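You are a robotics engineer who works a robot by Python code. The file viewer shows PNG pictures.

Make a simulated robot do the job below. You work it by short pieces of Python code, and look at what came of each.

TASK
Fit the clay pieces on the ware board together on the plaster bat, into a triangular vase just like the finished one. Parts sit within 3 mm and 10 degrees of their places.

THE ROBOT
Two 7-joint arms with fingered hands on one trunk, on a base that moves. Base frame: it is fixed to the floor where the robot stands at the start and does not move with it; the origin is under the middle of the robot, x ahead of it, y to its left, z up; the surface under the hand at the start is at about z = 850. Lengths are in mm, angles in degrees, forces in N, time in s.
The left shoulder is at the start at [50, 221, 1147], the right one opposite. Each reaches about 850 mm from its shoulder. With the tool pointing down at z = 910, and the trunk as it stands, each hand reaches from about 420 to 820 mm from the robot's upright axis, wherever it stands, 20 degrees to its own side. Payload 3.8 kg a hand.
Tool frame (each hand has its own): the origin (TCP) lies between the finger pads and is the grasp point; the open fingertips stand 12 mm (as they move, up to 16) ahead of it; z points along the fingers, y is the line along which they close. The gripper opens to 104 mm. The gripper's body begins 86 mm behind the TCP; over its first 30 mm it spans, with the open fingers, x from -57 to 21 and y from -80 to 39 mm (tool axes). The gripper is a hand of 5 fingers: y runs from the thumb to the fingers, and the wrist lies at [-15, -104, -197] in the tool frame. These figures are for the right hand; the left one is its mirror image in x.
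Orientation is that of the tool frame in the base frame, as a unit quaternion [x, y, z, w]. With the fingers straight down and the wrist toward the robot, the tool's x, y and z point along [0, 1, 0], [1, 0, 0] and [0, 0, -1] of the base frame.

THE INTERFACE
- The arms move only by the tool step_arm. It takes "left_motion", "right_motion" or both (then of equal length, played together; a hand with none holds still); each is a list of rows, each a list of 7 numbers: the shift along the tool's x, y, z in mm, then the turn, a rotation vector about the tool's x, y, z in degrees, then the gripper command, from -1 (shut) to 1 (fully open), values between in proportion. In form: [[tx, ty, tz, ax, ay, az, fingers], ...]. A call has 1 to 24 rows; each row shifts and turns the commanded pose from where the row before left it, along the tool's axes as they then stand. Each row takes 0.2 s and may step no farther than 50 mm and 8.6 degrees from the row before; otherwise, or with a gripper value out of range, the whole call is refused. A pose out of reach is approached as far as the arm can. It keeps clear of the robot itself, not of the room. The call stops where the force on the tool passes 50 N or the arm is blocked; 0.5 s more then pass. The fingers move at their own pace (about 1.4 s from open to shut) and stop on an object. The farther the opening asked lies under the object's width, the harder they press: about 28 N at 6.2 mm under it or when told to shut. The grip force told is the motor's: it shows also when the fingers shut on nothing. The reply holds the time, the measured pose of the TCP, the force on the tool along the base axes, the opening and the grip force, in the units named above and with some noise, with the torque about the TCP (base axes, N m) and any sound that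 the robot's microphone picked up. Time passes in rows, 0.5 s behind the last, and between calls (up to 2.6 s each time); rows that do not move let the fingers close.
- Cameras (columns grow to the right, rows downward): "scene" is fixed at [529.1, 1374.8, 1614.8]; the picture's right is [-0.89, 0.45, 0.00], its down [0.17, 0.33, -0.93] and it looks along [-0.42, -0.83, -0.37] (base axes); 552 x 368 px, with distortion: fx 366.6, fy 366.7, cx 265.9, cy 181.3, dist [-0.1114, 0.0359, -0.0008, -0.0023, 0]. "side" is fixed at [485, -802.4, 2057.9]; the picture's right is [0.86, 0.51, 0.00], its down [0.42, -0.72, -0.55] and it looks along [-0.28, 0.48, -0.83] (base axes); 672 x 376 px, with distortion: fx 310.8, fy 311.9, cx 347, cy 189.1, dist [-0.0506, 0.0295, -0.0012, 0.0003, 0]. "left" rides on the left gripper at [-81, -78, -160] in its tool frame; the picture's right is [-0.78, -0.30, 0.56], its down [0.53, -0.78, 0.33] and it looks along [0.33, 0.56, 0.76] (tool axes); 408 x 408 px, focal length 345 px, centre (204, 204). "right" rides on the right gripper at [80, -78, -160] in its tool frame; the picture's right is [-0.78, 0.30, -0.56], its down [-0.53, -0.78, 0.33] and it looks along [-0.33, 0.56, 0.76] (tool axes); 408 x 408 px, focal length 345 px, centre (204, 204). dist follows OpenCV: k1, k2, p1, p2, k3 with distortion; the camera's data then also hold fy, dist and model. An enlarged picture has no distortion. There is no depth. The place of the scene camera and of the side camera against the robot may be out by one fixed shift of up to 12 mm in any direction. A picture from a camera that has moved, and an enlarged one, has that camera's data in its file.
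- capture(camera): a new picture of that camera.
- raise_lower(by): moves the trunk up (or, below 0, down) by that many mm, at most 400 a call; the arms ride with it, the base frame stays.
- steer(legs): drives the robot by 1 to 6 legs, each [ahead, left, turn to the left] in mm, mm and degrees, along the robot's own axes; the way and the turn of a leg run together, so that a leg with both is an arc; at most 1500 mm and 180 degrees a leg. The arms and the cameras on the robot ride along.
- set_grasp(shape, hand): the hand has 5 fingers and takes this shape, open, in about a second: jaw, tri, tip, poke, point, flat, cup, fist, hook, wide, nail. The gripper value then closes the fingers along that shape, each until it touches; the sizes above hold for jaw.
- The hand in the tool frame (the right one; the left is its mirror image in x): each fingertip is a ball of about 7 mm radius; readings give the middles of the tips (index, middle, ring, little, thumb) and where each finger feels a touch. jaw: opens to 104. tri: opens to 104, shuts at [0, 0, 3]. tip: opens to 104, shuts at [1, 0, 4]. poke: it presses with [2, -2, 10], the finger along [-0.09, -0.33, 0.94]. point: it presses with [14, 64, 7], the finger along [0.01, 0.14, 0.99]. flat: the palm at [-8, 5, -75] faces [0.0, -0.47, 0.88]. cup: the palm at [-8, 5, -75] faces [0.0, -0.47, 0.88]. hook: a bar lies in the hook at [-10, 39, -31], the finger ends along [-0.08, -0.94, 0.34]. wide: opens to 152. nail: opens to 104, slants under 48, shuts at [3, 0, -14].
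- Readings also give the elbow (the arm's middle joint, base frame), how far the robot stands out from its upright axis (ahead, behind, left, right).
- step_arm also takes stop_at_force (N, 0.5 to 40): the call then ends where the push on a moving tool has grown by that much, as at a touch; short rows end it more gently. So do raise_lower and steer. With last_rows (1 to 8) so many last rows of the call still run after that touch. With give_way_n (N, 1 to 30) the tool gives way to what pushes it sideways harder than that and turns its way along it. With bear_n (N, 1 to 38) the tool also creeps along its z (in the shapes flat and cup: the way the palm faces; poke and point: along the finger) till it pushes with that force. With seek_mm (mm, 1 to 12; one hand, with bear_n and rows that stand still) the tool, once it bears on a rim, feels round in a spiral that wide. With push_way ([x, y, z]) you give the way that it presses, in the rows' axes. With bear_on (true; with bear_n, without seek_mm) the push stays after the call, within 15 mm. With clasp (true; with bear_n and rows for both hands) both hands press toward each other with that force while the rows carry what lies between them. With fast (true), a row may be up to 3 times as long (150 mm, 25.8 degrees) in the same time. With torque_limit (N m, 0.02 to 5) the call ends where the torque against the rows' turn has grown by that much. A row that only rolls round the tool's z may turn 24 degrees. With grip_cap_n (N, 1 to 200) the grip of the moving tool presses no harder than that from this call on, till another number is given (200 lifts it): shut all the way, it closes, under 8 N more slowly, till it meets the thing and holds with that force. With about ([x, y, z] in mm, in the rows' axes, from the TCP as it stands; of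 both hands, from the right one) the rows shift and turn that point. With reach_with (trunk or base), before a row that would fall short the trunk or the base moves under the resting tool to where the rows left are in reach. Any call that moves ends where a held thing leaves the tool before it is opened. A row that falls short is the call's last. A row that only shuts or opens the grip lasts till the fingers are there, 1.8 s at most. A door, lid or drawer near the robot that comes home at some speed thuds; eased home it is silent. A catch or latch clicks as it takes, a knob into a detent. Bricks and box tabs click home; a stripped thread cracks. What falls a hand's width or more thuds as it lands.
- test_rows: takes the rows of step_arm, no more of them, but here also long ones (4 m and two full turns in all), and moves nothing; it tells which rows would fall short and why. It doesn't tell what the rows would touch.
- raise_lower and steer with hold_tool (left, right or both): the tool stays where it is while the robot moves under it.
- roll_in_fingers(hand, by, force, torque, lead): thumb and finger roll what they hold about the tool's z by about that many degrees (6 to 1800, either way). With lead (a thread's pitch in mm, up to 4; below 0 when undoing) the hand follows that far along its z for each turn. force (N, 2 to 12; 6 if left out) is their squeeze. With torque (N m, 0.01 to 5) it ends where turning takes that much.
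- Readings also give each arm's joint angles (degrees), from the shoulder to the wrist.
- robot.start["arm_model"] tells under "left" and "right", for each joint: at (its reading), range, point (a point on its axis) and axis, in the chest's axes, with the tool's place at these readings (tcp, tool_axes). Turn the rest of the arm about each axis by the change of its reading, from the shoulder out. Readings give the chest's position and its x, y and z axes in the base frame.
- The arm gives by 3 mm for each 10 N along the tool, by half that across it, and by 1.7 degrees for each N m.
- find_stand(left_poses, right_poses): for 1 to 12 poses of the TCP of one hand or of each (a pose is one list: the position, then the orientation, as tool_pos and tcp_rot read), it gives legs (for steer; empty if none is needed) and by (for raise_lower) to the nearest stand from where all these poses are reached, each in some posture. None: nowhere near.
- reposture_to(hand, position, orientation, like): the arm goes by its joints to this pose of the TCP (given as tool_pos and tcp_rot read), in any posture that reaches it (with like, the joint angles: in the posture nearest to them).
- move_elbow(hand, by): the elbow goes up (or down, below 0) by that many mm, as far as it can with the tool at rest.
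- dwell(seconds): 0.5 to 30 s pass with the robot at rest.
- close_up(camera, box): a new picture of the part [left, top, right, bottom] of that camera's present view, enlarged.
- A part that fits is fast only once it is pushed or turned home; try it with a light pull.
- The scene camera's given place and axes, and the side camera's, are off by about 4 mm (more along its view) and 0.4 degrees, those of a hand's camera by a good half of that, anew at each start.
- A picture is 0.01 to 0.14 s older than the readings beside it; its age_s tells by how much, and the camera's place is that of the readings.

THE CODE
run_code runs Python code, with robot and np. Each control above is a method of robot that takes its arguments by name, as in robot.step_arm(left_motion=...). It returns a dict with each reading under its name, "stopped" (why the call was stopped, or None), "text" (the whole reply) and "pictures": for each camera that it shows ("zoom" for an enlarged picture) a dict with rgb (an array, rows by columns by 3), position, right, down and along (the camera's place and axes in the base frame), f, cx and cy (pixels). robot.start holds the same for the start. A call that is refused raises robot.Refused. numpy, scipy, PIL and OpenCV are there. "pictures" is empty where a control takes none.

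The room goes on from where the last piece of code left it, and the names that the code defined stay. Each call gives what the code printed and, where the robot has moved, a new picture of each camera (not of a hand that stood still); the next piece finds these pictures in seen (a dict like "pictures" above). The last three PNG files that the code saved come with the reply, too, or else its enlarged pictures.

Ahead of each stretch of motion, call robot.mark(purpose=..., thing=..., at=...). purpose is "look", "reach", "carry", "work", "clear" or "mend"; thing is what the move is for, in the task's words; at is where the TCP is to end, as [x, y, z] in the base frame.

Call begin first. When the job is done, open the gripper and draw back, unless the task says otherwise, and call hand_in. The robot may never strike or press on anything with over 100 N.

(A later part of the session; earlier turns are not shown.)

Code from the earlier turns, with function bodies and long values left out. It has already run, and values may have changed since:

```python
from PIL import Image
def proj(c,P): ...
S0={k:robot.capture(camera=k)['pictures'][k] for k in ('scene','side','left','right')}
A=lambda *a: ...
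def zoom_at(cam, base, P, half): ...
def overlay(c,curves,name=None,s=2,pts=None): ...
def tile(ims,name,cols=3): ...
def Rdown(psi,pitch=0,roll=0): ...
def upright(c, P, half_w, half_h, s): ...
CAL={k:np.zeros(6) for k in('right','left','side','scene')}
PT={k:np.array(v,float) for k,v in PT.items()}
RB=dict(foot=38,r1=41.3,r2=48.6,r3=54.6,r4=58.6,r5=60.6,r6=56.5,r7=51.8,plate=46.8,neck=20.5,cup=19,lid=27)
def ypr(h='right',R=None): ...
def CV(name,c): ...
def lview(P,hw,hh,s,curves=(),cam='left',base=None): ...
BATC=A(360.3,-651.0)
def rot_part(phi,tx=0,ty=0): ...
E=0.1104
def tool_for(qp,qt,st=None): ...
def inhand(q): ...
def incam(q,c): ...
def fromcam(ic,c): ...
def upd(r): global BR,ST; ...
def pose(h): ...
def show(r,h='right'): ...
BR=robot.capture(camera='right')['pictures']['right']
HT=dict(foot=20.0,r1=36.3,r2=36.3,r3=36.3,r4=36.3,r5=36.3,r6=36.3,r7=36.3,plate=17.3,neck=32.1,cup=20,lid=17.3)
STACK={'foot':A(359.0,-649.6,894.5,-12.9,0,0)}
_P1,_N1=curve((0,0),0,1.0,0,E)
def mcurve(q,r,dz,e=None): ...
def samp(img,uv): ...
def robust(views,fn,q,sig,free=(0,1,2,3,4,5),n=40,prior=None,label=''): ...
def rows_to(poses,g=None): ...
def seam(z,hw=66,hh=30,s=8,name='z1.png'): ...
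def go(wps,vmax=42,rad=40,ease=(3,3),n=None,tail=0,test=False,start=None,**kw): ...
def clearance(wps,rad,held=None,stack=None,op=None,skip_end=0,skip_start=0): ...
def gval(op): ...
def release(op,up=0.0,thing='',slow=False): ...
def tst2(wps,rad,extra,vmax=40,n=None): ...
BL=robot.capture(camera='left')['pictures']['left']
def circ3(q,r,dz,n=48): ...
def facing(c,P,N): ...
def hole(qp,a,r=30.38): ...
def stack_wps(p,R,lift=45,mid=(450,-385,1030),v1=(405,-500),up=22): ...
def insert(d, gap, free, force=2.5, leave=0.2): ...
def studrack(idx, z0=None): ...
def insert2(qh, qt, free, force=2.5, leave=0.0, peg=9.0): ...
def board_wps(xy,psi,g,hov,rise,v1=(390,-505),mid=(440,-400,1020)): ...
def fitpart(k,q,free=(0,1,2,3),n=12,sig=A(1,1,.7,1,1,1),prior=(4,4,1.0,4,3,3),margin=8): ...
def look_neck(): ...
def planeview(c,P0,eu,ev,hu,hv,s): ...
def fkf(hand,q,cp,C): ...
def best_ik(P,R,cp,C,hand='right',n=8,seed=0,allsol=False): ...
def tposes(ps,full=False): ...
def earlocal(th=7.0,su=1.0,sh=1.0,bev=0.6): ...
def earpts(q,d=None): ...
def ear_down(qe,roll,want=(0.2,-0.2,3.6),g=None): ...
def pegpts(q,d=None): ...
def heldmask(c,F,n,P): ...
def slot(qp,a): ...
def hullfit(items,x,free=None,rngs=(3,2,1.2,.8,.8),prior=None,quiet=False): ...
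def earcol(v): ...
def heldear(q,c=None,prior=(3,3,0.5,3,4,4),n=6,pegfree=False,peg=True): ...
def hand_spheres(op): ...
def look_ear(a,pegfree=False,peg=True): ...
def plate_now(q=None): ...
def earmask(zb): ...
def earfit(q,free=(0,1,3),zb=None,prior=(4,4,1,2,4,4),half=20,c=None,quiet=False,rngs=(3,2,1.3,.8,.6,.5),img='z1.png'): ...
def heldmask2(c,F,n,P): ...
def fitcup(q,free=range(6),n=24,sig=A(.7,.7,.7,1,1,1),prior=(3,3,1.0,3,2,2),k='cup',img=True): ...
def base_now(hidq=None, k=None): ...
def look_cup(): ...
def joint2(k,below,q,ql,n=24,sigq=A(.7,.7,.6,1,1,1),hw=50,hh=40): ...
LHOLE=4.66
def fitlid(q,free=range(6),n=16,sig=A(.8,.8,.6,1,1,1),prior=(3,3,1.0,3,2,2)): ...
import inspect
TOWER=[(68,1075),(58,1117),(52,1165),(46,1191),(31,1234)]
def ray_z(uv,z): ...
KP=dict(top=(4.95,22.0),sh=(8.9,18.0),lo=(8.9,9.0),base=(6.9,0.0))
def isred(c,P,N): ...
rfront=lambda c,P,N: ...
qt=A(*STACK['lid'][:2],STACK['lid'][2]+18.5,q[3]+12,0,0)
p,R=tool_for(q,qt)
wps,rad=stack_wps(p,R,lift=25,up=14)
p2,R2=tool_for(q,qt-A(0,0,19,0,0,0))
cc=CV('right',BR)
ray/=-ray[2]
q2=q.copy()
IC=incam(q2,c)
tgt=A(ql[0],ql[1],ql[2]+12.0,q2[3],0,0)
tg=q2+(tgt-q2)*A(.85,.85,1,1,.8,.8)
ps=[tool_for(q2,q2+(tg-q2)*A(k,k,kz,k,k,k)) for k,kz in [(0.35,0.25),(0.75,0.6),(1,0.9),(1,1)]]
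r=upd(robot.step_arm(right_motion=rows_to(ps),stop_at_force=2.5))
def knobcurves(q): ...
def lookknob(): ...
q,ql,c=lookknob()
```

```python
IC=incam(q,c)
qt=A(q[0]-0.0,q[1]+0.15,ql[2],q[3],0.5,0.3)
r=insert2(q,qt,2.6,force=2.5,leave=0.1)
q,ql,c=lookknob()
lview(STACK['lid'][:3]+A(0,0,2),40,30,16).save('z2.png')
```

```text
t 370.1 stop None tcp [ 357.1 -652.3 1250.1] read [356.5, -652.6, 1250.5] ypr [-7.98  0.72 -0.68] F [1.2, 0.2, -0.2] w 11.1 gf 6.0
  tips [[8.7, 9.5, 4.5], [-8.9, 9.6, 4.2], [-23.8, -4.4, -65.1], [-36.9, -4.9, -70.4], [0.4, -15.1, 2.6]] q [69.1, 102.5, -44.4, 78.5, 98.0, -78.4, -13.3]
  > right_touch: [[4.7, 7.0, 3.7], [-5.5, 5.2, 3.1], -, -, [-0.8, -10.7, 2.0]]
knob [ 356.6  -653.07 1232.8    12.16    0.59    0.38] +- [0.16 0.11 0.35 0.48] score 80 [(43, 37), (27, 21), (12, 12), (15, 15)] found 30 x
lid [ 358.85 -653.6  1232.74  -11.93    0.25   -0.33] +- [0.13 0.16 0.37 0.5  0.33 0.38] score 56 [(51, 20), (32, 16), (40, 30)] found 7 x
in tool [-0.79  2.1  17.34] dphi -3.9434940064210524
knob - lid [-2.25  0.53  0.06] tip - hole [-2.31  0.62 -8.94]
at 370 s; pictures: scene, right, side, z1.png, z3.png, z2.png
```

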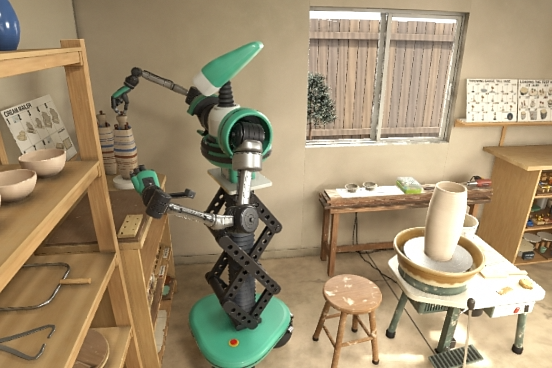

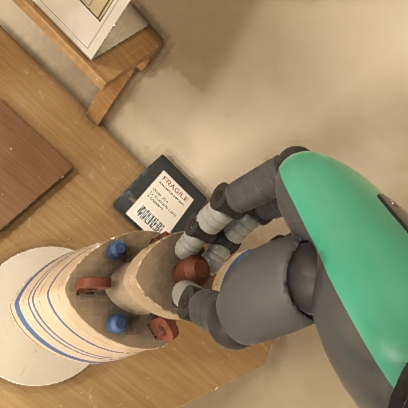

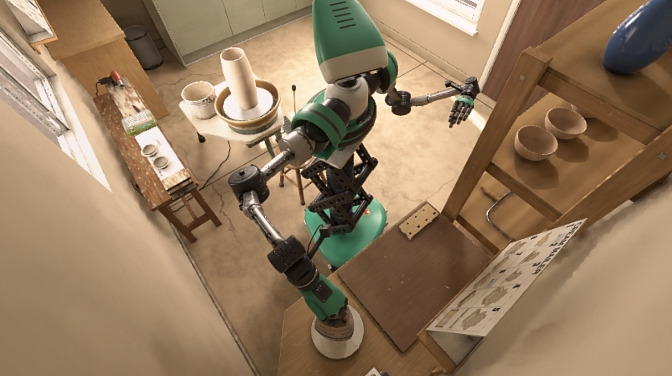

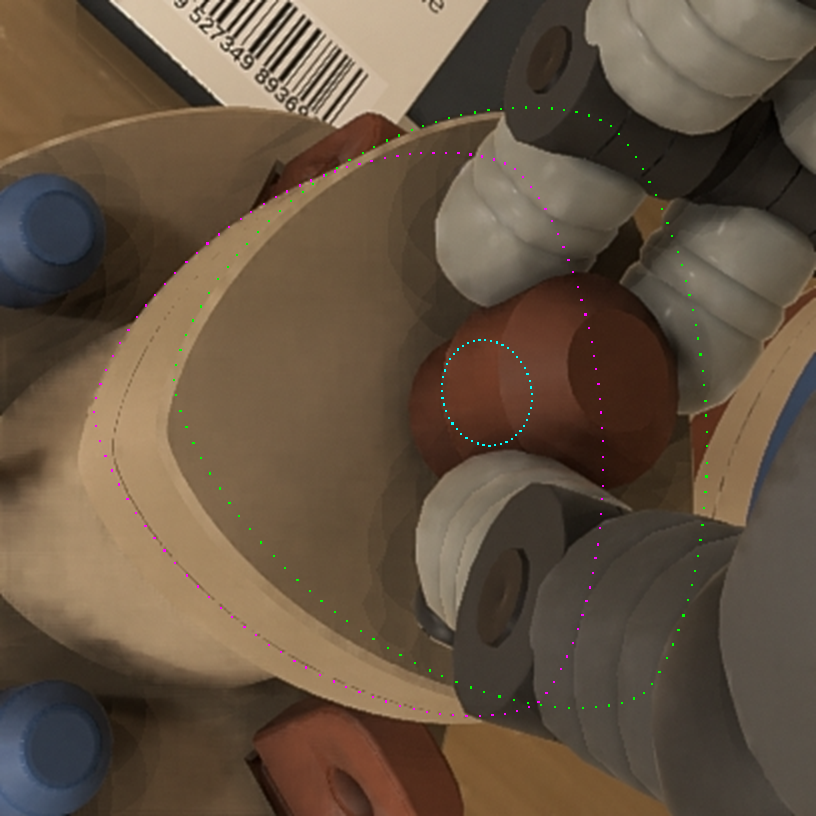

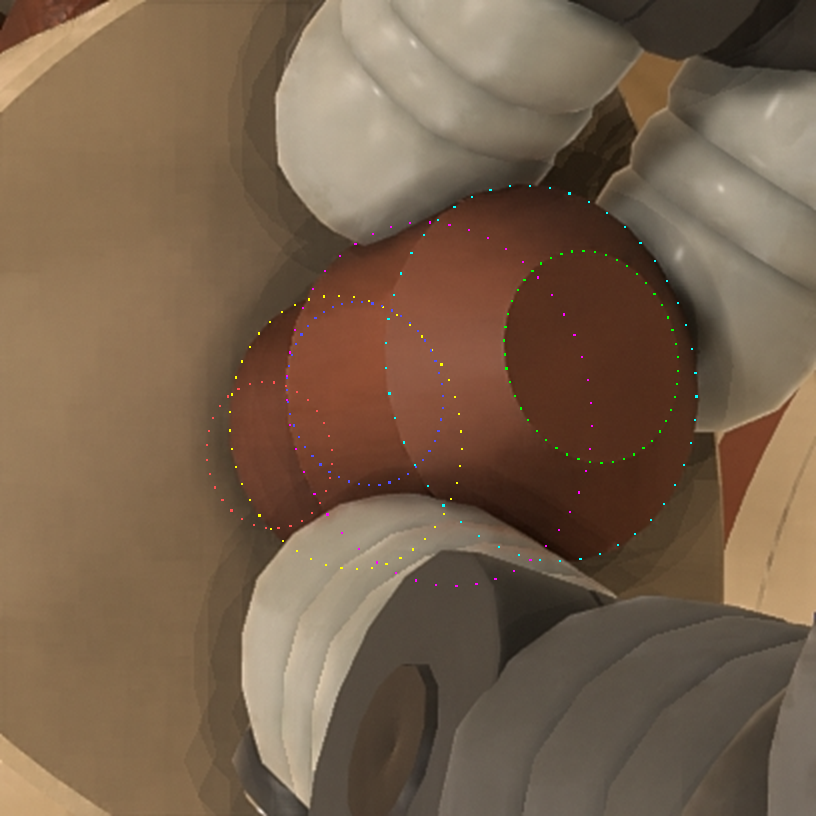

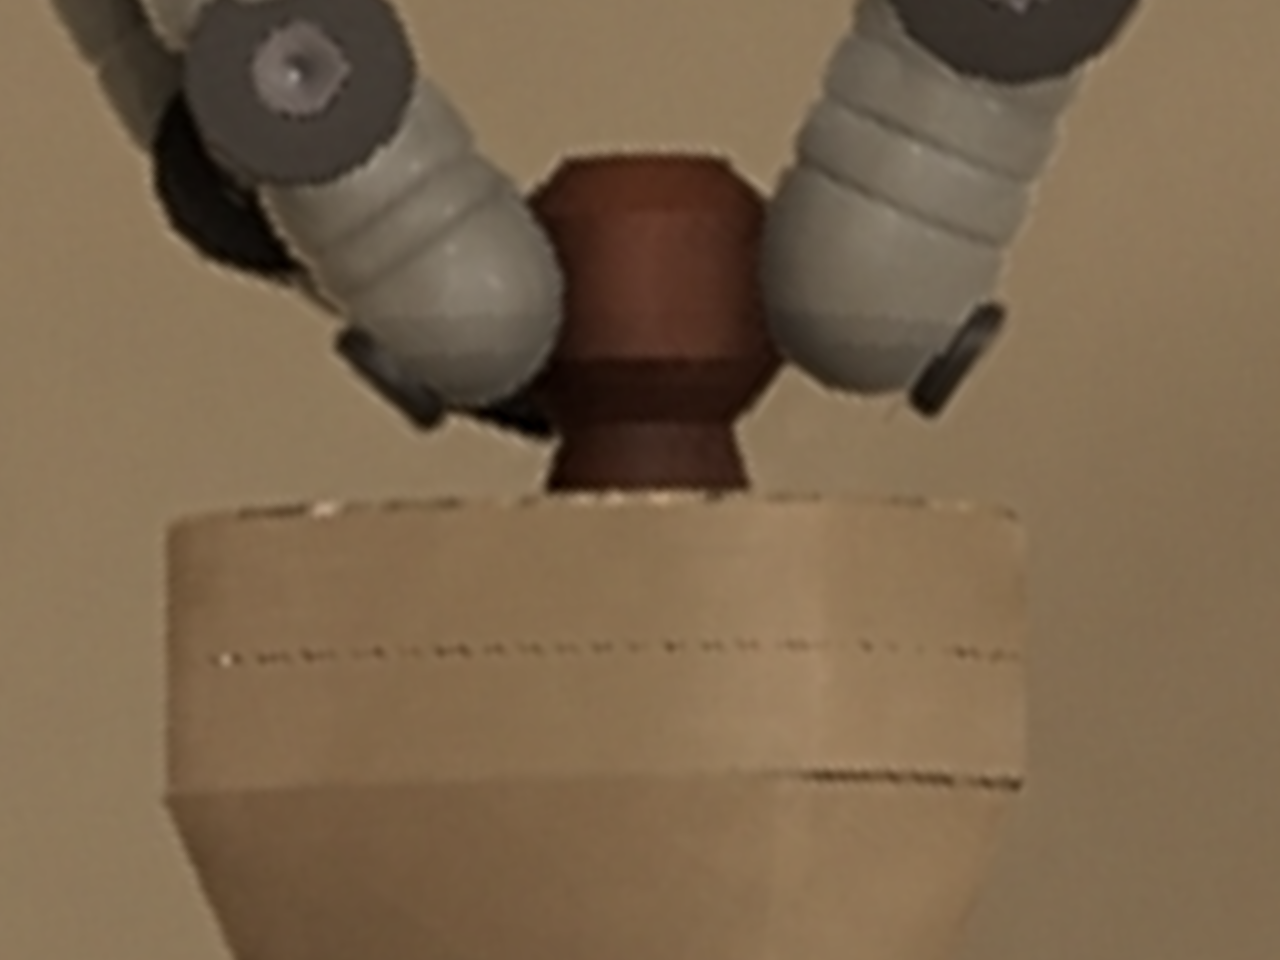

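```python
r=release(38,0.0,'knob')
lview(STACK['lid'][:3]+A(0,0,-8),50,40,13).save('z2.png')
```

```text
t 371.8 stop None tcp [ 357.2 -652.4 1250.1] read [356.6, -652.6, 1250.4] ypr [-7.98  0.73 -0.68] F [-0.13, -0.13, 0.27] w 37.9 gf 0.0
  tips [[8.6, 25.3, 4.1], [-8.2, 26.5, 4.0], [-24.7, -7.0, -55.8], [-37.4, -6.9, -63.0], [-0.1, -26.8, 2.6]] q [69.1, 102.5, -44.4, 78.5, 98.0, -78.4, -13.3]
at 372 s; pictures: scene, right, side, z2.png
```

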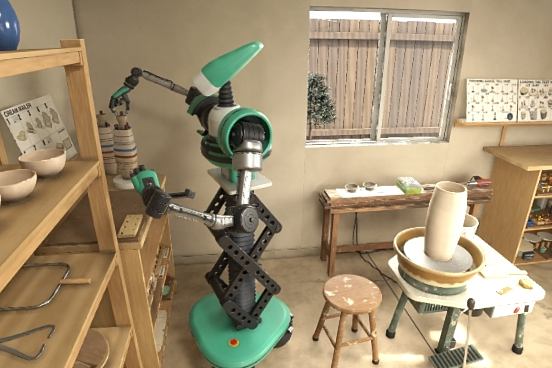

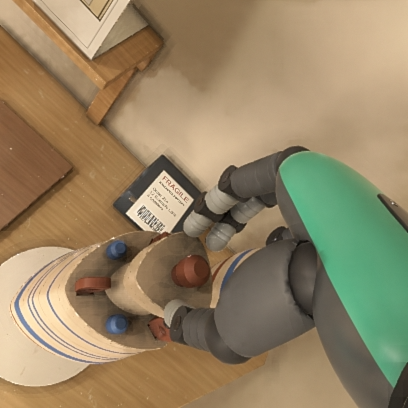

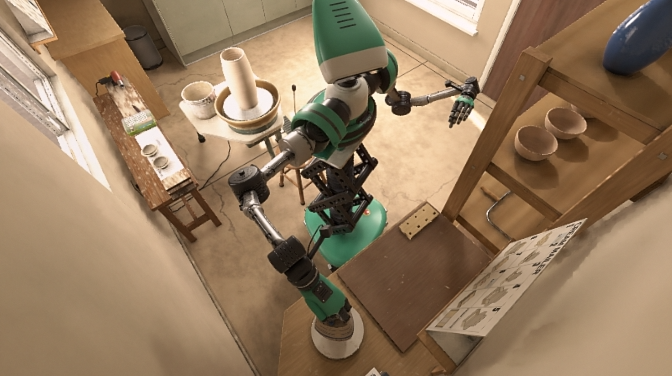

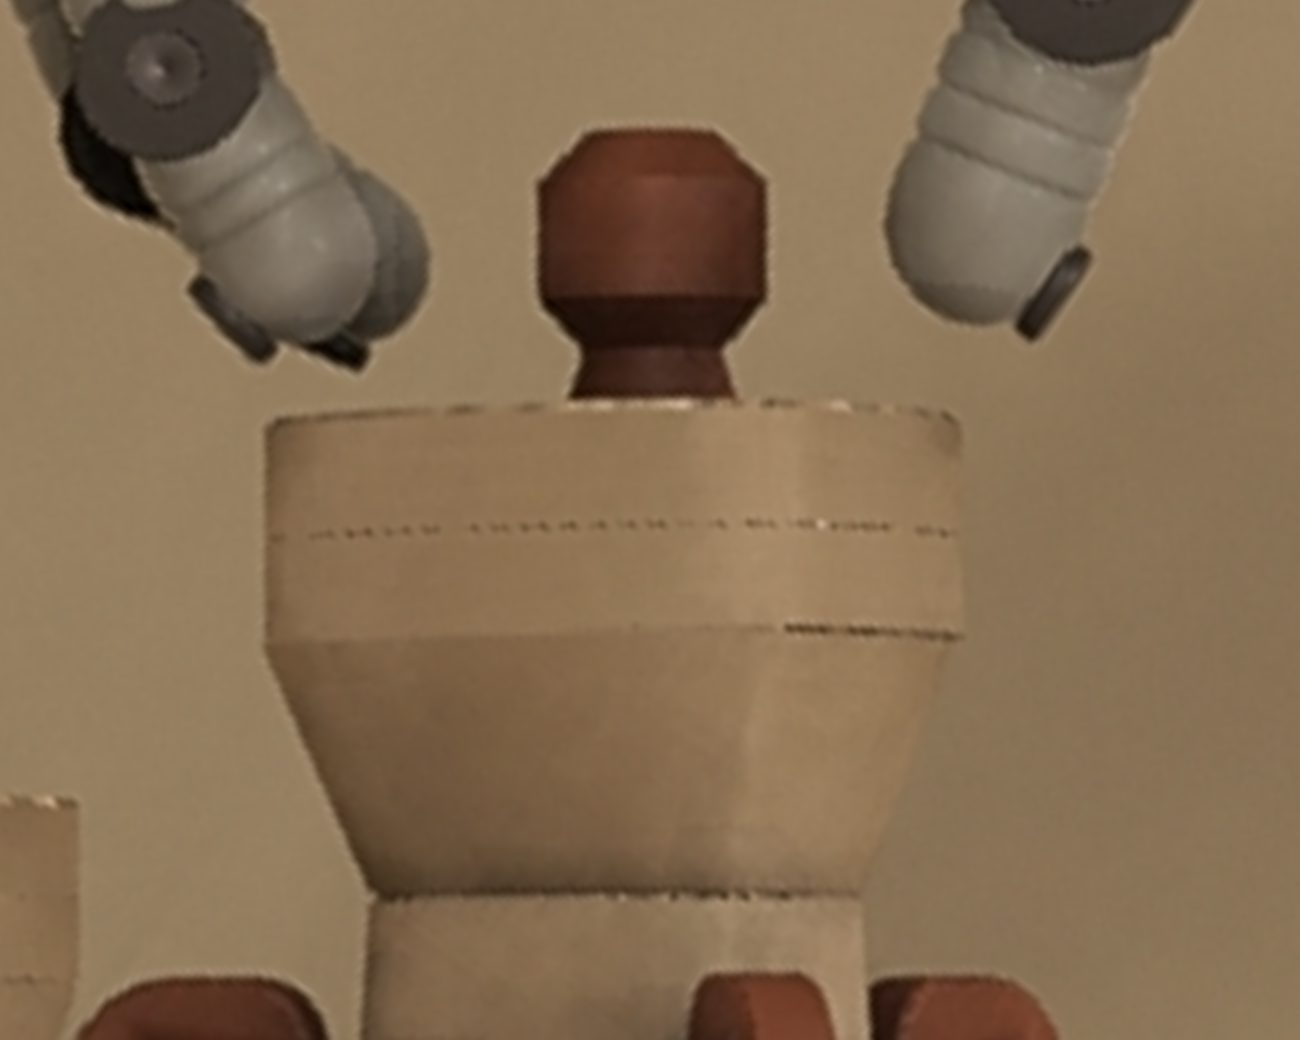

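```python
for k,v in STACK.items(): print(k,v.round(1),HT.get(k),RB.get(k))
a=lview(A(357.8,-652.4,1060),85,205,3.2); b=lview(A(455,-885,1060),85,205,3.2)
im=Image.new('RGB',(a.width*2,a.height)); im.paste(b,(0,0)); im.paste(a,(a.width,0)); im.save('z1.png')
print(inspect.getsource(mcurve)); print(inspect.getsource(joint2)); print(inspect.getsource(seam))
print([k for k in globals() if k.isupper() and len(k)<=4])
```

```text
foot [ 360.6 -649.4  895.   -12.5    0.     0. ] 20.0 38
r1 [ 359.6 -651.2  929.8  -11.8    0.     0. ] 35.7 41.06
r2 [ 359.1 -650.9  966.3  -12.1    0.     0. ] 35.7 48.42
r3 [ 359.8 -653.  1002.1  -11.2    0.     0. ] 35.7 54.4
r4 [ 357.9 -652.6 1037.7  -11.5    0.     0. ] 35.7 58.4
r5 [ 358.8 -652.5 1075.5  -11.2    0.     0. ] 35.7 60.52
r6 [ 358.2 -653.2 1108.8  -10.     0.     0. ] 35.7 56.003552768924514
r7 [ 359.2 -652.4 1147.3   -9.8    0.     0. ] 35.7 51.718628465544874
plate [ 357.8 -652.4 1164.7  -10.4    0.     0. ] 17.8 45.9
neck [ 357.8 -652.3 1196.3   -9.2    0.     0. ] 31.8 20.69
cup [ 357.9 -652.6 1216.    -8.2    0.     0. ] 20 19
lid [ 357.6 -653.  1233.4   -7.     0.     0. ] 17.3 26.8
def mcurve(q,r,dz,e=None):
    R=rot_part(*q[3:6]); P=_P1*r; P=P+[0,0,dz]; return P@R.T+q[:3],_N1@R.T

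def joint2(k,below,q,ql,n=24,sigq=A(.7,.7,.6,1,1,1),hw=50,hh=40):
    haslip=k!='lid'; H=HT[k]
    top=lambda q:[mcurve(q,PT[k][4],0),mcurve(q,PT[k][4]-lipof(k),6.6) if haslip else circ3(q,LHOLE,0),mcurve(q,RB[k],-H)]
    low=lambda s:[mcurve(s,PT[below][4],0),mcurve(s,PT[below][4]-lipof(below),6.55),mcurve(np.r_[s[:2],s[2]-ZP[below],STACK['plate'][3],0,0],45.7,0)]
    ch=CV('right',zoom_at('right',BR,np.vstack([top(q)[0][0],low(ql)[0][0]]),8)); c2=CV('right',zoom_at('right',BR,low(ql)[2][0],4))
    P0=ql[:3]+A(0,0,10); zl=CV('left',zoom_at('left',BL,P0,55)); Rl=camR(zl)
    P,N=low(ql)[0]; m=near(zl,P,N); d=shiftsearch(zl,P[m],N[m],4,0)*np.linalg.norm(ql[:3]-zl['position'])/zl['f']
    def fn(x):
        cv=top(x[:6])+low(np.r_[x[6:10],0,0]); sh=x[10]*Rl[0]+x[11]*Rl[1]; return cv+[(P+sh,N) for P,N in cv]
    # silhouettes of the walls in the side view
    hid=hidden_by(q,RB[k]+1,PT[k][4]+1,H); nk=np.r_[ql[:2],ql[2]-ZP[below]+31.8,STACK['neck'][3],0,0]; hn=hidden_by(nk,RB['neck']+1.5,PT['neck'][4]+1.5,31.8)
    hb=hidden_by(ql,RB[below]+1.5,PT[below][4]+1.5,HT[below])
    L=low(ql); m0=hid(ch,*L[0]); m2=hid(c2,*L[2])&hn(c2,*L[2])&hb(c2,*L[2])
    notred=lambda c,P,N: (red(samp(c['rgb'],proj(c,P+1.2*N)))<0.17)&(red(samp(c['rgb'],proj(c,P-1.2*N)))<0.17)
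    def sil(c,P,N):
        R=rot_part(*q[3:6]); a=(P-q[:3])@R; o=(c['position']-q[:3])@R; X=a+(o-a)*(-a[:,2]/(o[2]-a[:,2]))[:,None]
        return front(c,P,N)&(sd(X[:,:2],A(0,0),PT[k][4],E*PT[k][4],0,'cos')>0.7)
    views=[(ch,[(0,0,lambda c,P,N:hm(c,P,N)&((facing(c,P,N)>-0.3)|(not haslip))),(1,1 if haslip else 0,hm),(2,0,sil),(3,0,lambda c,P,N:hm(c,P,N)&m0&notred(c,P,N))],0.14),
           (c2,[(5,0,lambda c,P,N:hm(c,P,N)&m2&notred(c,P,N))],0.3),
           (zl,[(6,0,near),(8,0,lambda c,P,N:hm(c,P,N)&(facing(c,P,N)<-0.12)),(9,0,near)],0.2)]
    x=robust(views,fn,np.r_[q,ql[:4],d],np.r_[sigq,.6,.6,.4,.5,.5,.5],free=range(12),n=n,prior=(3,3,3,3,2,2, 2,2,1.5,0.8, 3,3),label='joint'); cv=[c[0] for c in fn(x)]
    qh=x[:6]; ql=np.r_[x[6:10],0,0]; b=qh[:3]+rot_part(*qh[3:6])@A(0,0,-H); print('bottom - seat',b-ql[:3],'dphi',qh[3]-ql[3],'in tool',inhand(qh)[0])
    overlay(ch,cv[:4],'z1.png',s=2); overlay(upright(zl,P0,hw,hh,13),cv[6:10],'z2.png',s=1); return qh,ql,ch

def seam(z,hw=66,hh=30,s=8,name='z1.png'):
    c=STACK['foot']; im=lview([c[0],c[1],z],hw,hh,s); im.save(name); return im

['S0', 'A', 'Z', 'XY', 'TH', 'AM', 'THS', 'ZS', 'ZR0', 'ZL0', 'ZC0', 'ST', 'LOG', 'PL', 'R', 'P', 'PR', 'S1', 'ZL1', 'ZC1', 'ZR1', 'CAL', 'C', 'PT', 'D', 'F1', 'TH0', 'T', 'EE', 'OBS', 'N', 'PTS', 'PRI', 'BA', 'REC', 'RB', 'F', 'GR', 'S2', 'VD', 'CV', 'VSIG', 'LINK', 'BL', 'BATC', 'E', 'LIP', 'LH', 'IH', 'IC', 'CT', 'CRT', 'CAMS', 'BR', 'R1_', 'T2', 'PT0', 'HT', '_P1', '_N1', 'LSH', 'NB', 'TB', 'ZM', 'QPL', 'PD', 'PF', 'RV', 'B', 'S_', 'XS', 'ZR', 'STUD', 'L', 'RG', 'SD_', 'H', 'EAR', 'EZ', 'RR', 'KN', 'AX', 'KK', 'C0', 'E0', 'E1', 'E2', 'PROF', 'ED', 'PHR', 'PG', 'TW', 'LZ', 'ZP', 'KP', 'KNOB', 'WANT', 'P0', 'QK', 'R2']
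at 372 s; pictures: z1.png
```

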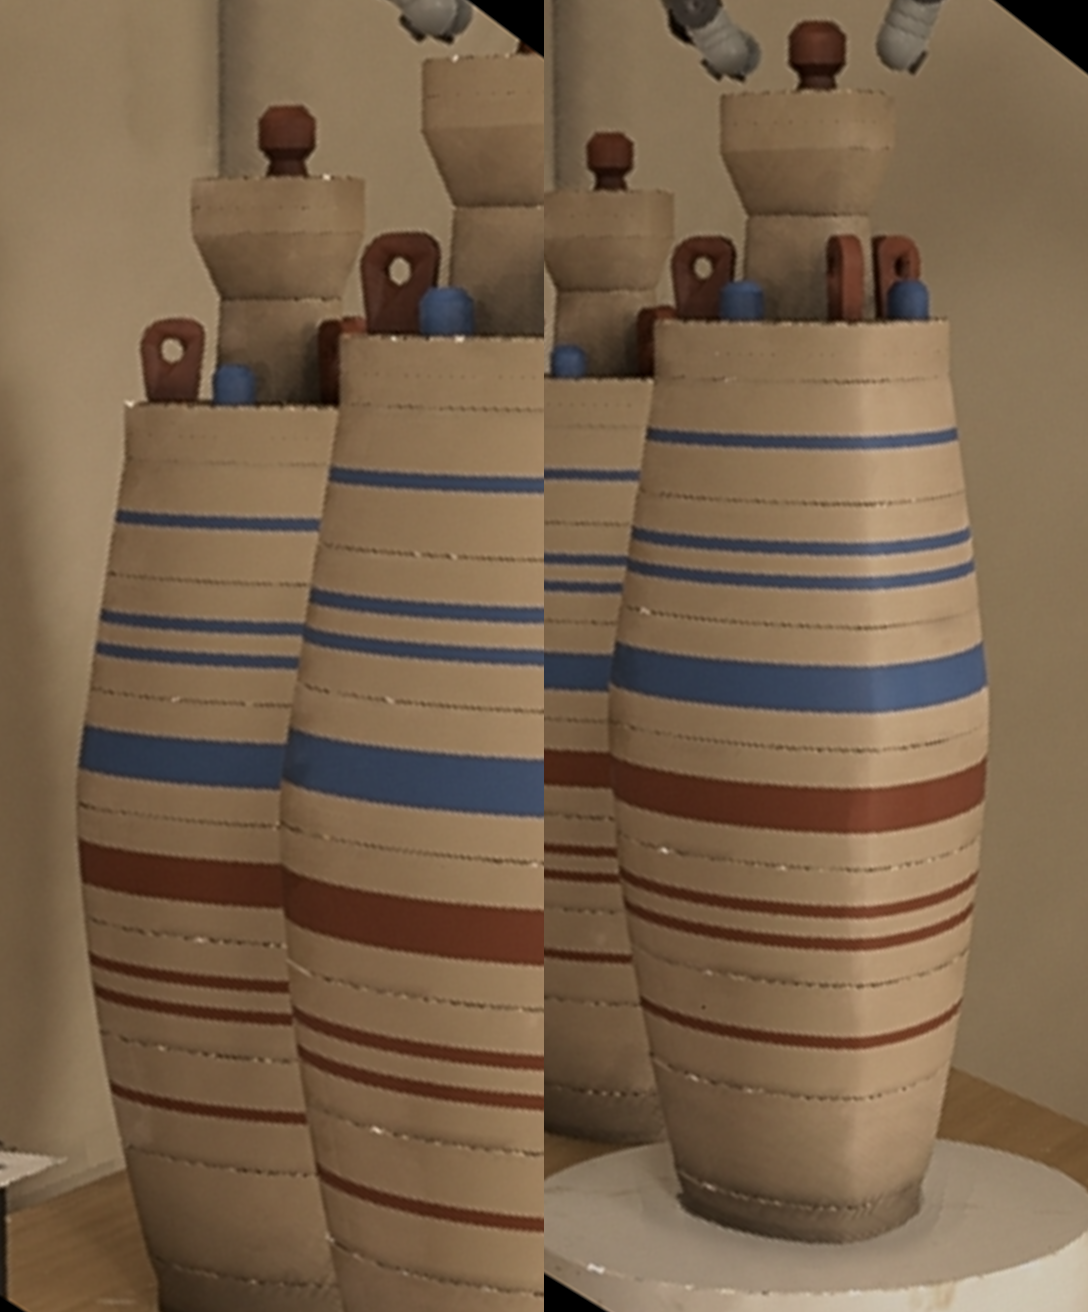

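```python
def fixedzoom(P,half):
    z=zoom_at('left',BL,P,half)
    # same camera pose for every enlargement (the left hand stands still)
    z=dict(z); 
    return z
zs=[]
for zc in (905,975,1045,1115,1185,1240):
    zs.append(fixedzoom(A(358,-652,zc),66))
print([ (z['position'].round(1), z['along'].round(4), round(z['f']), round(z['cx']), round(z['cy'])) for z in zs])
ims=[]
for z,zc in zip(zs,(905,975,1045,1115,1185,1240)):
    u=upright(CV('left',z),A(358,-652,zc),68,42,6); ims.append(Image.fromarray(u['rgb']))
W,H_=ims[0].size
im=Image.new('RGB',(W*2,H_*3))
for i,x in enumerate(ims[::-1]): im.paste(x,((i//3)*W,(i%3)*H_))
im.save('z1.png')
print(PT)
```

```text
[(array([ 292.4,  389.7, 1185.3]), array([ 0.37, -0.93, -0.03]), 2068, -642, 168), (array([ 292.4,  389.7, 1185.3]), array([ 0.37, -0.93, -0.03]), 2068, -558, 282), (array([ 292.4,  389.7, 1185.3]), array([ 0.37, -0.93, -0.03]), 2068, -474, 402), (array([ 292.4,  389.7, 1185.3]), array([ 0.37, -0.93, -0.03]), 2068, -396, 522), (array([ 292.4,  389.7, 1185.3]), array([ 0.37, -0.93, -0.03]), 2068, -312, 642), (array([ 292.4,  389.7, 1185.3]), array([ 0.37, -0.93, -0.03]), 2068, -246, 738)]
{'foot': array([ 313.65, -439.22,  -19.83,  880.3 ,   41.06]), 'r1': array([ 389.07, -439.74,  -32.1 ,  897.26,   48.42]), 'r2': array([ 637.62, -270.04,  -29.83,  896.61,   54.4 ]), 'r3': array([ 560.7 , -106.9 ,  -13.79,  896.58,   58.39]), 'r4': array([ 551.29, -510.76,  -35.81,  896.53,   60.52]), 'r5': array([ 681.37, -149.9 ,  -18.39,  896.6 ,   56.14]), 'r6': array([ 522.34, -228.58,  -11.34,  895.91,   51.44]), 'r7': array([ 597.16, -391.34,  -29.68,  894.92,   45.72]), 'plate': array([ 474.04, -347.07,  -13.73,  877.53,   45.5 ]), 'neck': array([ 390.1 , -229.87,  -20.02,  892.37,   19.04]), 'cup': array([ 346.  , -362.13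,   -5.83,  880.24,   26.89]), 'lid': array([ 366.67, -293.61,  -30.05,  877.54,   27.  ]), 'bat': array([ 358.9 , -649.9 ,    0.06,  882.91,   91.82])}
at 372 s; pictures: z1.png
```

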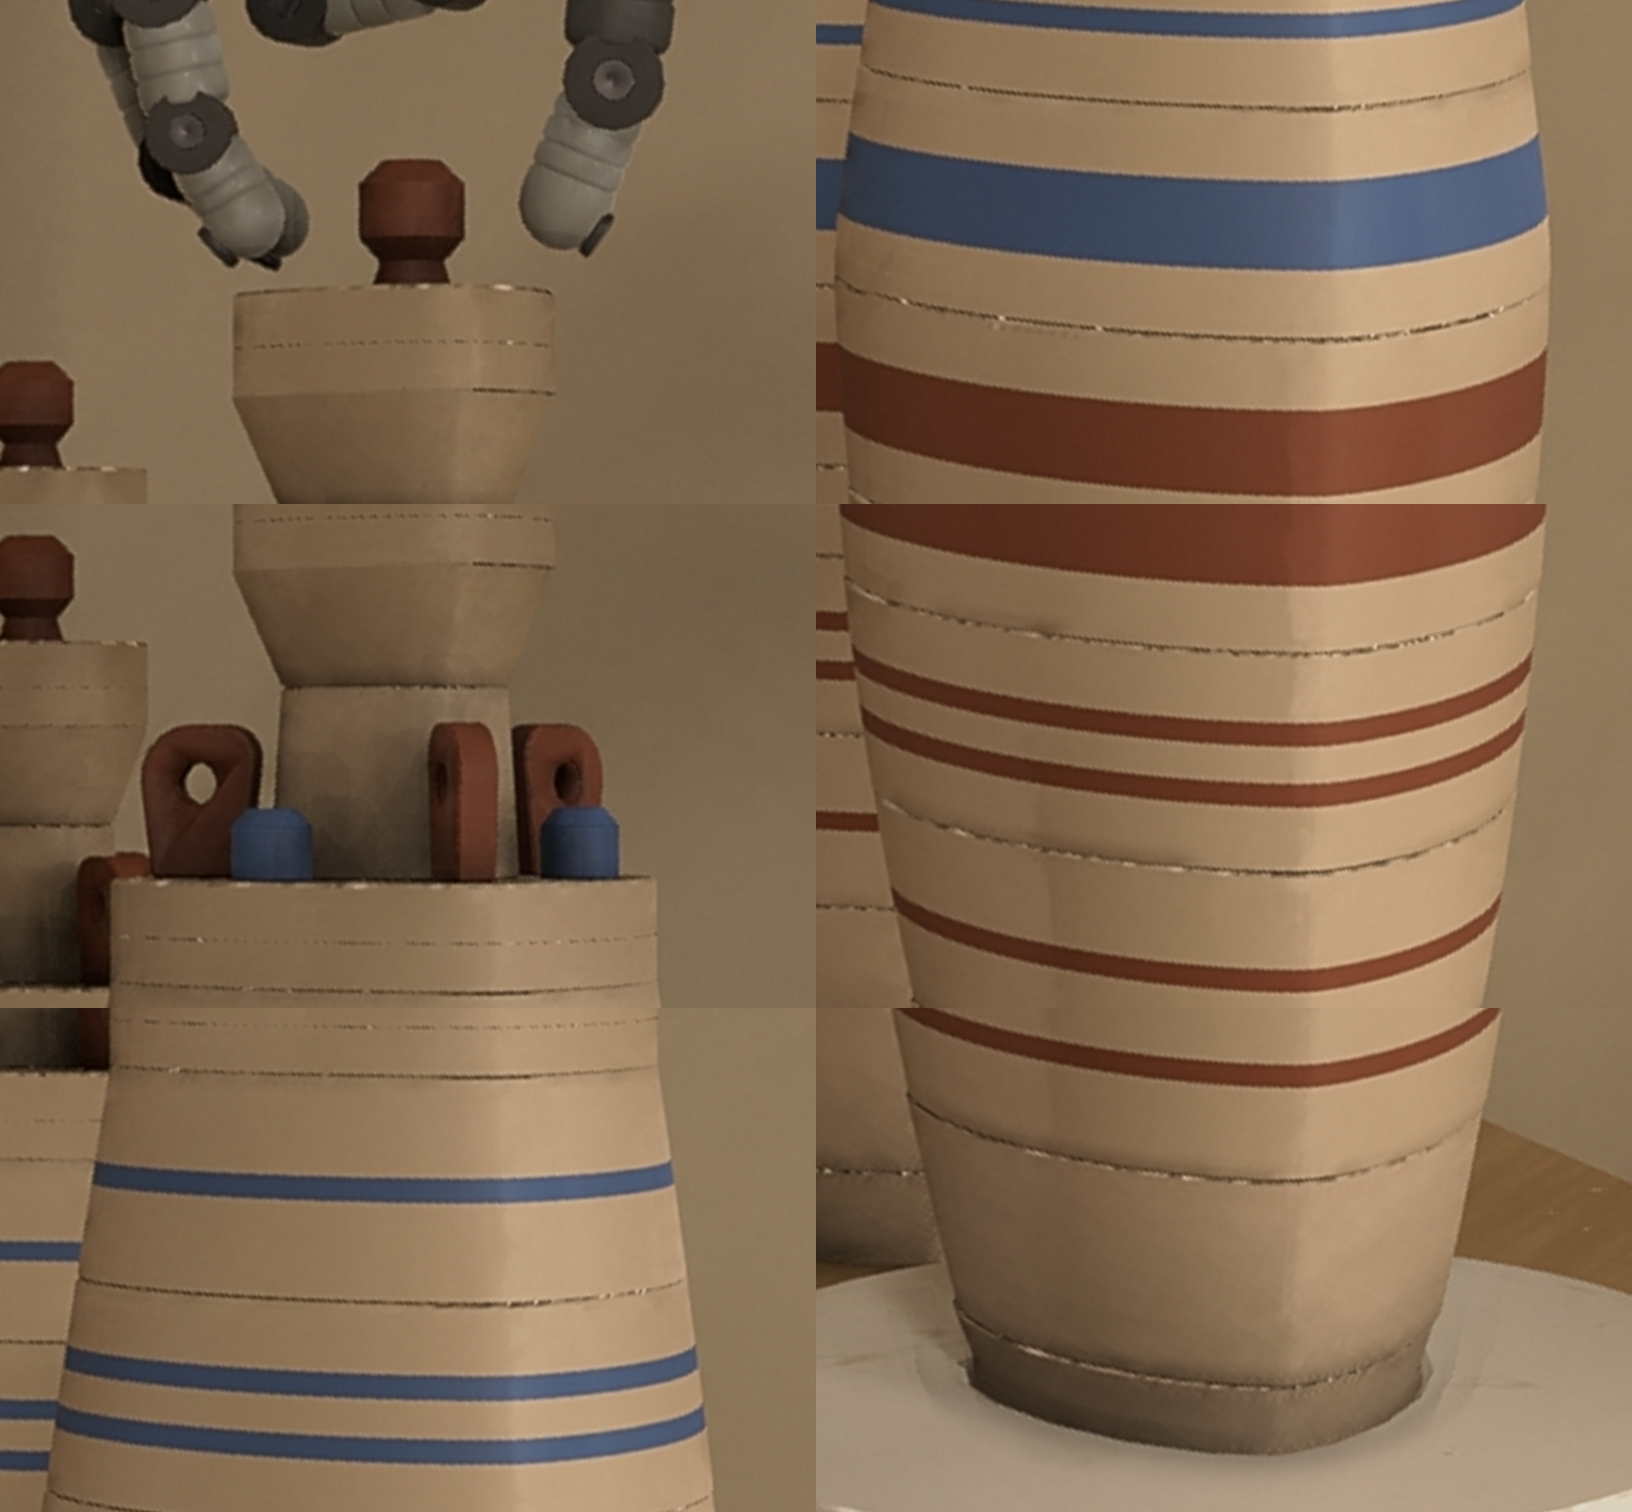

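```python
cb=CV('right',zoom_at('right',BR,circ3(A(358.9,-649.9,882.9,0,0,0),92,0)[0],6))
qb=A(358.9,-649.9,882.9,0,0,0)
print(BATC)
def batmask(c,P,N):
    v=samp(c['rgb'],proj(c,P-3*N)); w=samp(c['rgb'],proj(c,P+6*N))
    return (((v[:,0]-v[:,2])/(v[:,0]+5))<0.25)&(facing(c,P,N)<0.1)
qb=robust([(cb,[(0,0,batmask)],0.2)],lambda q:[circ3(q,91.82,0,120)],qb,A(2,2,0,0,0,0),free=(0,1),n=16,prior=(6,6,1,1,1,1),label='bat')
ck=CV('right',zoom_at('right',BR,STACK['lid'][:3]+A(0,0,10),18))
qk=robust([(ck,[(0,0,isred),(1,0,isred),(2,0,rfront),(3,0,rfront)],0.1)],knobcurves,A(357,-653,1233.2,0,0,0),A(1,1,.1,0,1,1),free=(0,1,4,5),n=20,prior=(3,3,0.7,1,8,8),label='knob')
ideal=[mcurve(np.r_[qk[:2],STACK[k][2],STACK[k][3],0,0],PT[k][4],0)[0] for k in ('r4','r5','r6','r7','plate')]
a=overlay(cb,[circ3(qb,91.82,0,120)[0]],s=2)
cs=CV('right',zoom_at('right',BR,np.vstack(ideal),6))
b=overlay(cs,ideal,s=2)
tile([a,b],'z1.png')
print('knob - bat',qk[:3]-qb[:3])
```

```text
[ 360.3 -651. ]
bat [ 359.83 -650.29  882.9     0.      0.      0.  ] +- [0.26 0.23] score 9 [(12, 10)] found 16 x
knob [ 356.47 -653.06 1233.2     0.      0.15    0.05] +- [0.11 0.11 0.34 0.35] score 115 [(44, 44), (47, 39), (18, 18), (18, 18)] found 30 x
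knob - bat [ -3.36  -2.77 350.3 ]
at 372 s; pictures: z1.png
```

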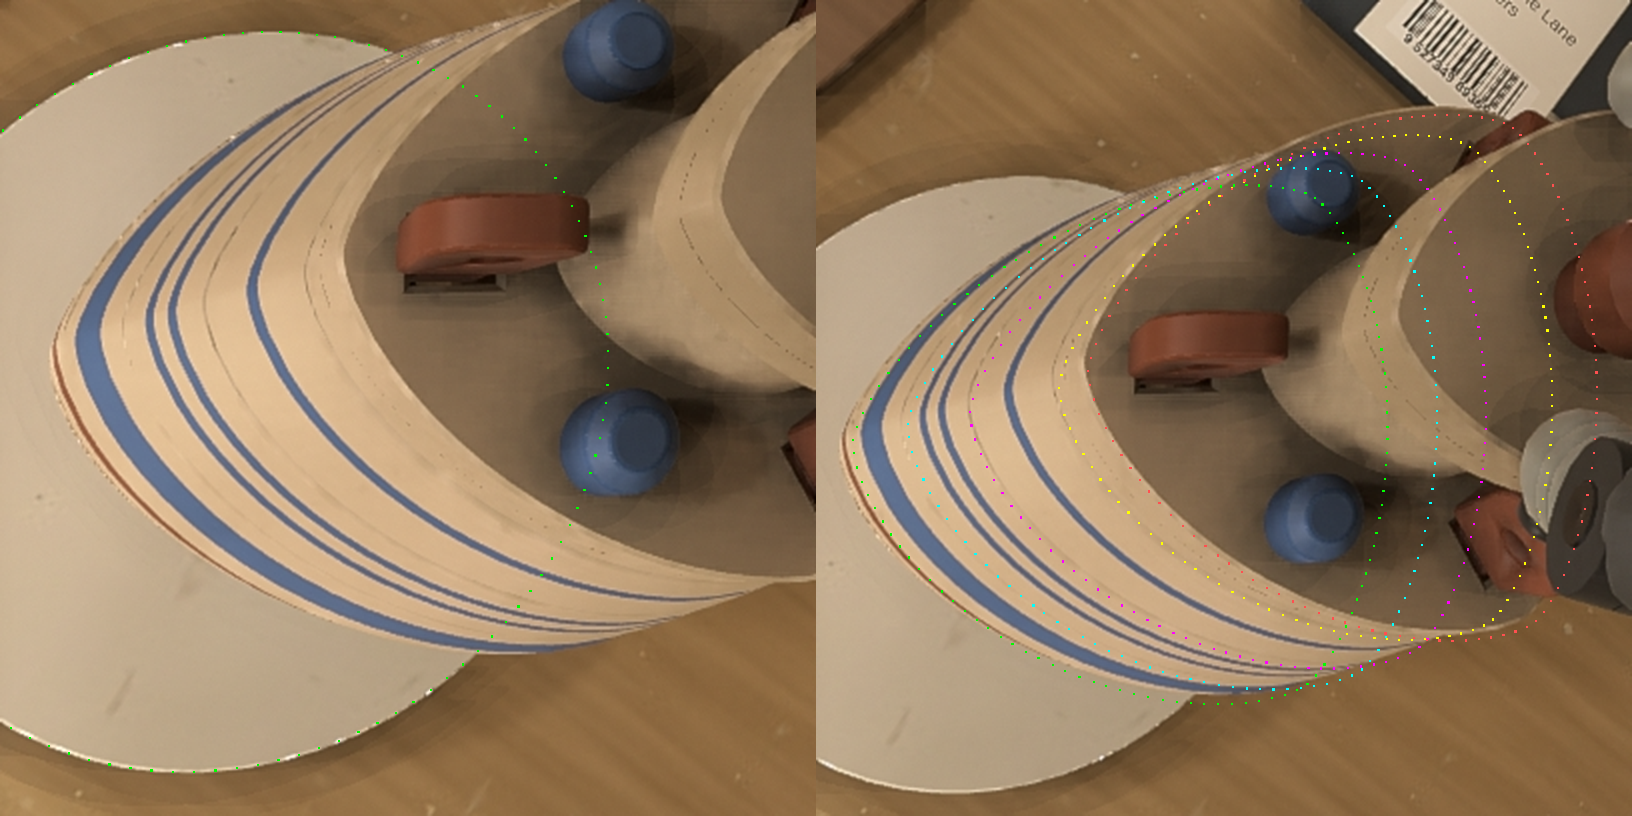

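```python
pt,Rt=pose('right')
wps=[(pt+A(0,0,44),Rt,gval(50)),(A(398,-505,1290),Rdown(-8),1.0),(A(425,-430,1190),Rdown(-10),1.0)]; rad=[14,55]
print(clearance(wps,rad,stack=TOWER+[(10,1256)],op=125))
print(tst2(wps,rad,[],vmax=38)[:2])
print(CAL)
```

```text
{'shelf': 105, 'post': 334, 'rail': 334, 'model': 112, 'stack': 67}
(11, 'every row is in reach')
{'right': array([ 1.46, -1.87, -5.61, -0.02, -0.  , -0.13]), 'left': array([ 1.85,  0.82,  1.64, -0.03,  0.14,  0.08]), 'side': array([ 2.37, -3.67,  6.77,  0.06, -0.05, -0.13]), 'scene': array([-4.26,  4.15,  5.85,  0.02,  0.09,  0.15])}
at 372 s; pictures: scene, side
```

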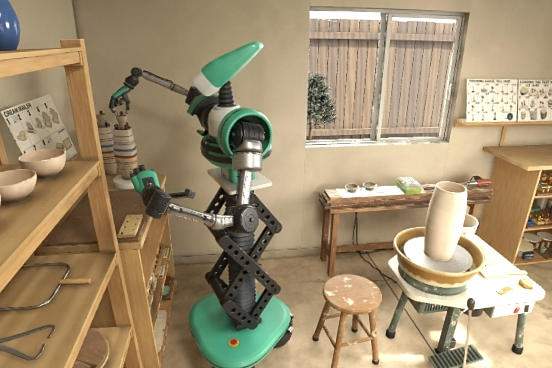

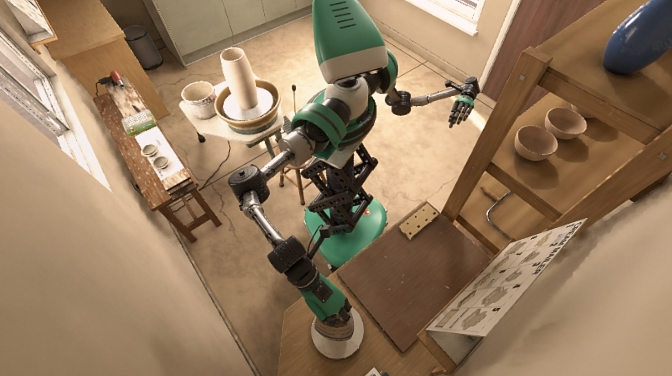

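```python
wps=[(pt+A(0,0,46),Rt,gval(50)),(A(410,-470,1290),Rdown(-8),1.0)]; rad=[14]
print(clearance(wps,rad,stack=TOWER+[(10,1256)],op=125))
m,t,_=tst2(wps,rad,[],vmax=34); print(m,t)
assert t.startswith('every')
robot.mark(purpose='clear',thing='vase',at=[410,-470,1290])
r=go(wps,vmax=34,rad=rad)
zs=CV('side',zoom_at('side',S0['side'],np.vstack([circ3(A(359,-650,883,0,0,0),92,0)[0],A(357,-653,1255)]),8))
print(zs['f'],zs['rgb'].shape)
qb=A(359.8,-650.3,882.9,0,0,0)
overlay(zs,[circ3(qb,91.82,0,120)[0]]+[p[0] for p in knobcurves(np.r_[qb[:2],1233.2,0,0,0])[:2]],'z1.png',s=2.4)
```

```text
{'shelf': 104, 'post': 380, 'rail': 380, 'model': 112, 'stack': 67}
10 every row is in reach
t 374.2 stop None tcp [ 410.3 -468.9 1290.2] read [411.3, -469.9, 1291.3] ypr [-8.31 -0.13 -0.37] F [0.5, -0.1, -0.6] w 98.7 gf 0.1
  tips [[8.2, 57.1, 3.4], [-9.0, 57.9, 4.2], [-24.5, -7.3, -54.7], [-35.0, -8.4, -61.5], [0.1, -57.6, 1.8]] q [68.1, 91.1, -31.0, 103.6, 85.4, -89.5, 19.5]
1810.0 (378, 672, 3)
at 374 s; pictures: scene, right, side, z1.png
```

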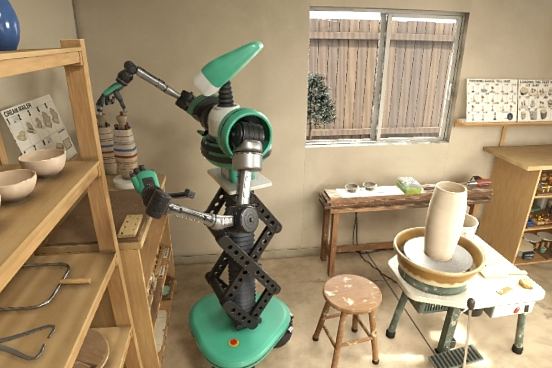

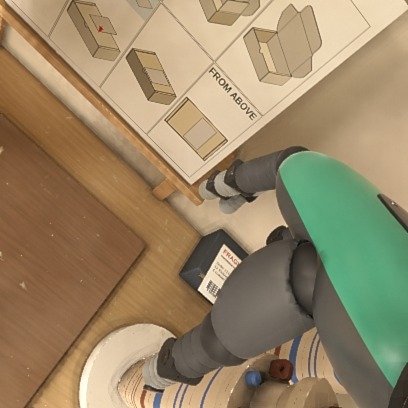

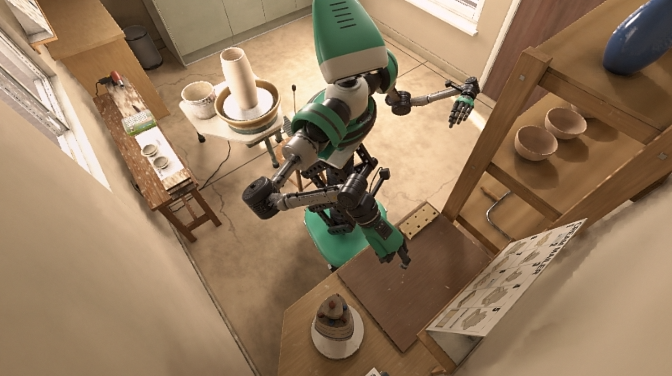

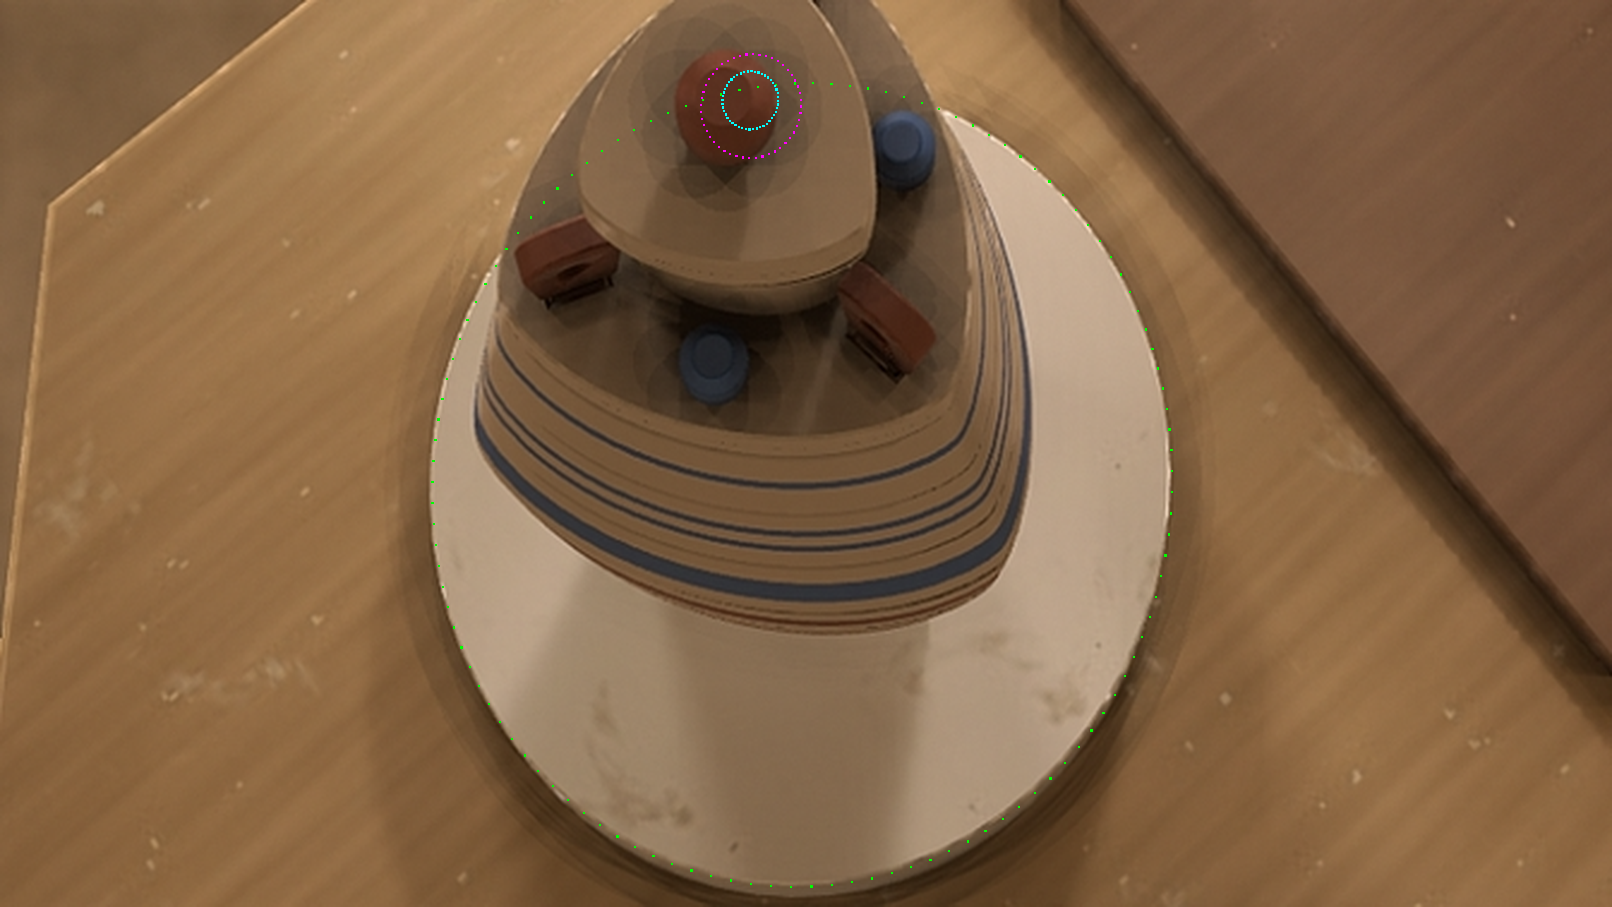

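```python
print(E, _P1.shape, np.linalg.norm(_P1,axis=1).min(), np.linalg.norm(_P1,axis=1).max())
BLn=robot.capture(camera='left')['pictures']['left']
LZ_={}
for zc in (905,975,1045,1115,1185,1240):
    LZ_[zc]=CV('left',zoom_at('left',BLn,A(375,-652,zc),66))
    print(LZ_[zc]['position'],LZ_[zc]['right'])
MZ_={}
for zc in (890,975,1060,1145,1230):
    MZ_[zc]=CV('left',zoom_at('left',BLn,A(470,-885,zc),66))
ims=[Image.fromarray(upright(MZ_[zc],A(465,-885,zc),80,45,5)['rgb']) for zc in MZ_]
W,H_=ims[0].size
im=Image.new('RGB',(W*2,H_*3))
for i,x in enumerate(ims[::-1]): im.paste(x,((i//3)*W,(i%3)*H_))
im.save('z1.png')
```

```text
0.1104 (120, 3) 0.8896 1.1104
[ 292.13  387.94 1183.51] [-0.77 -0.28 -0.58]
[ 292.13  387.94 1183.51] [-0.77 -0.28 -0.58]
[ 292.13  387.94 1183.51] [-0.77 -0.28 -0.58]
[ 292.13  387.94 1183.51] [-0.77 -0.28 -0.58]
[ 292.13  387.94 1183.51] [-0.77 -0.28 -0.58]
[ 292.13  387.94 1183.51] [-0.77 -0.28 -0.58]
at 374 s; pictures: z1.png
```

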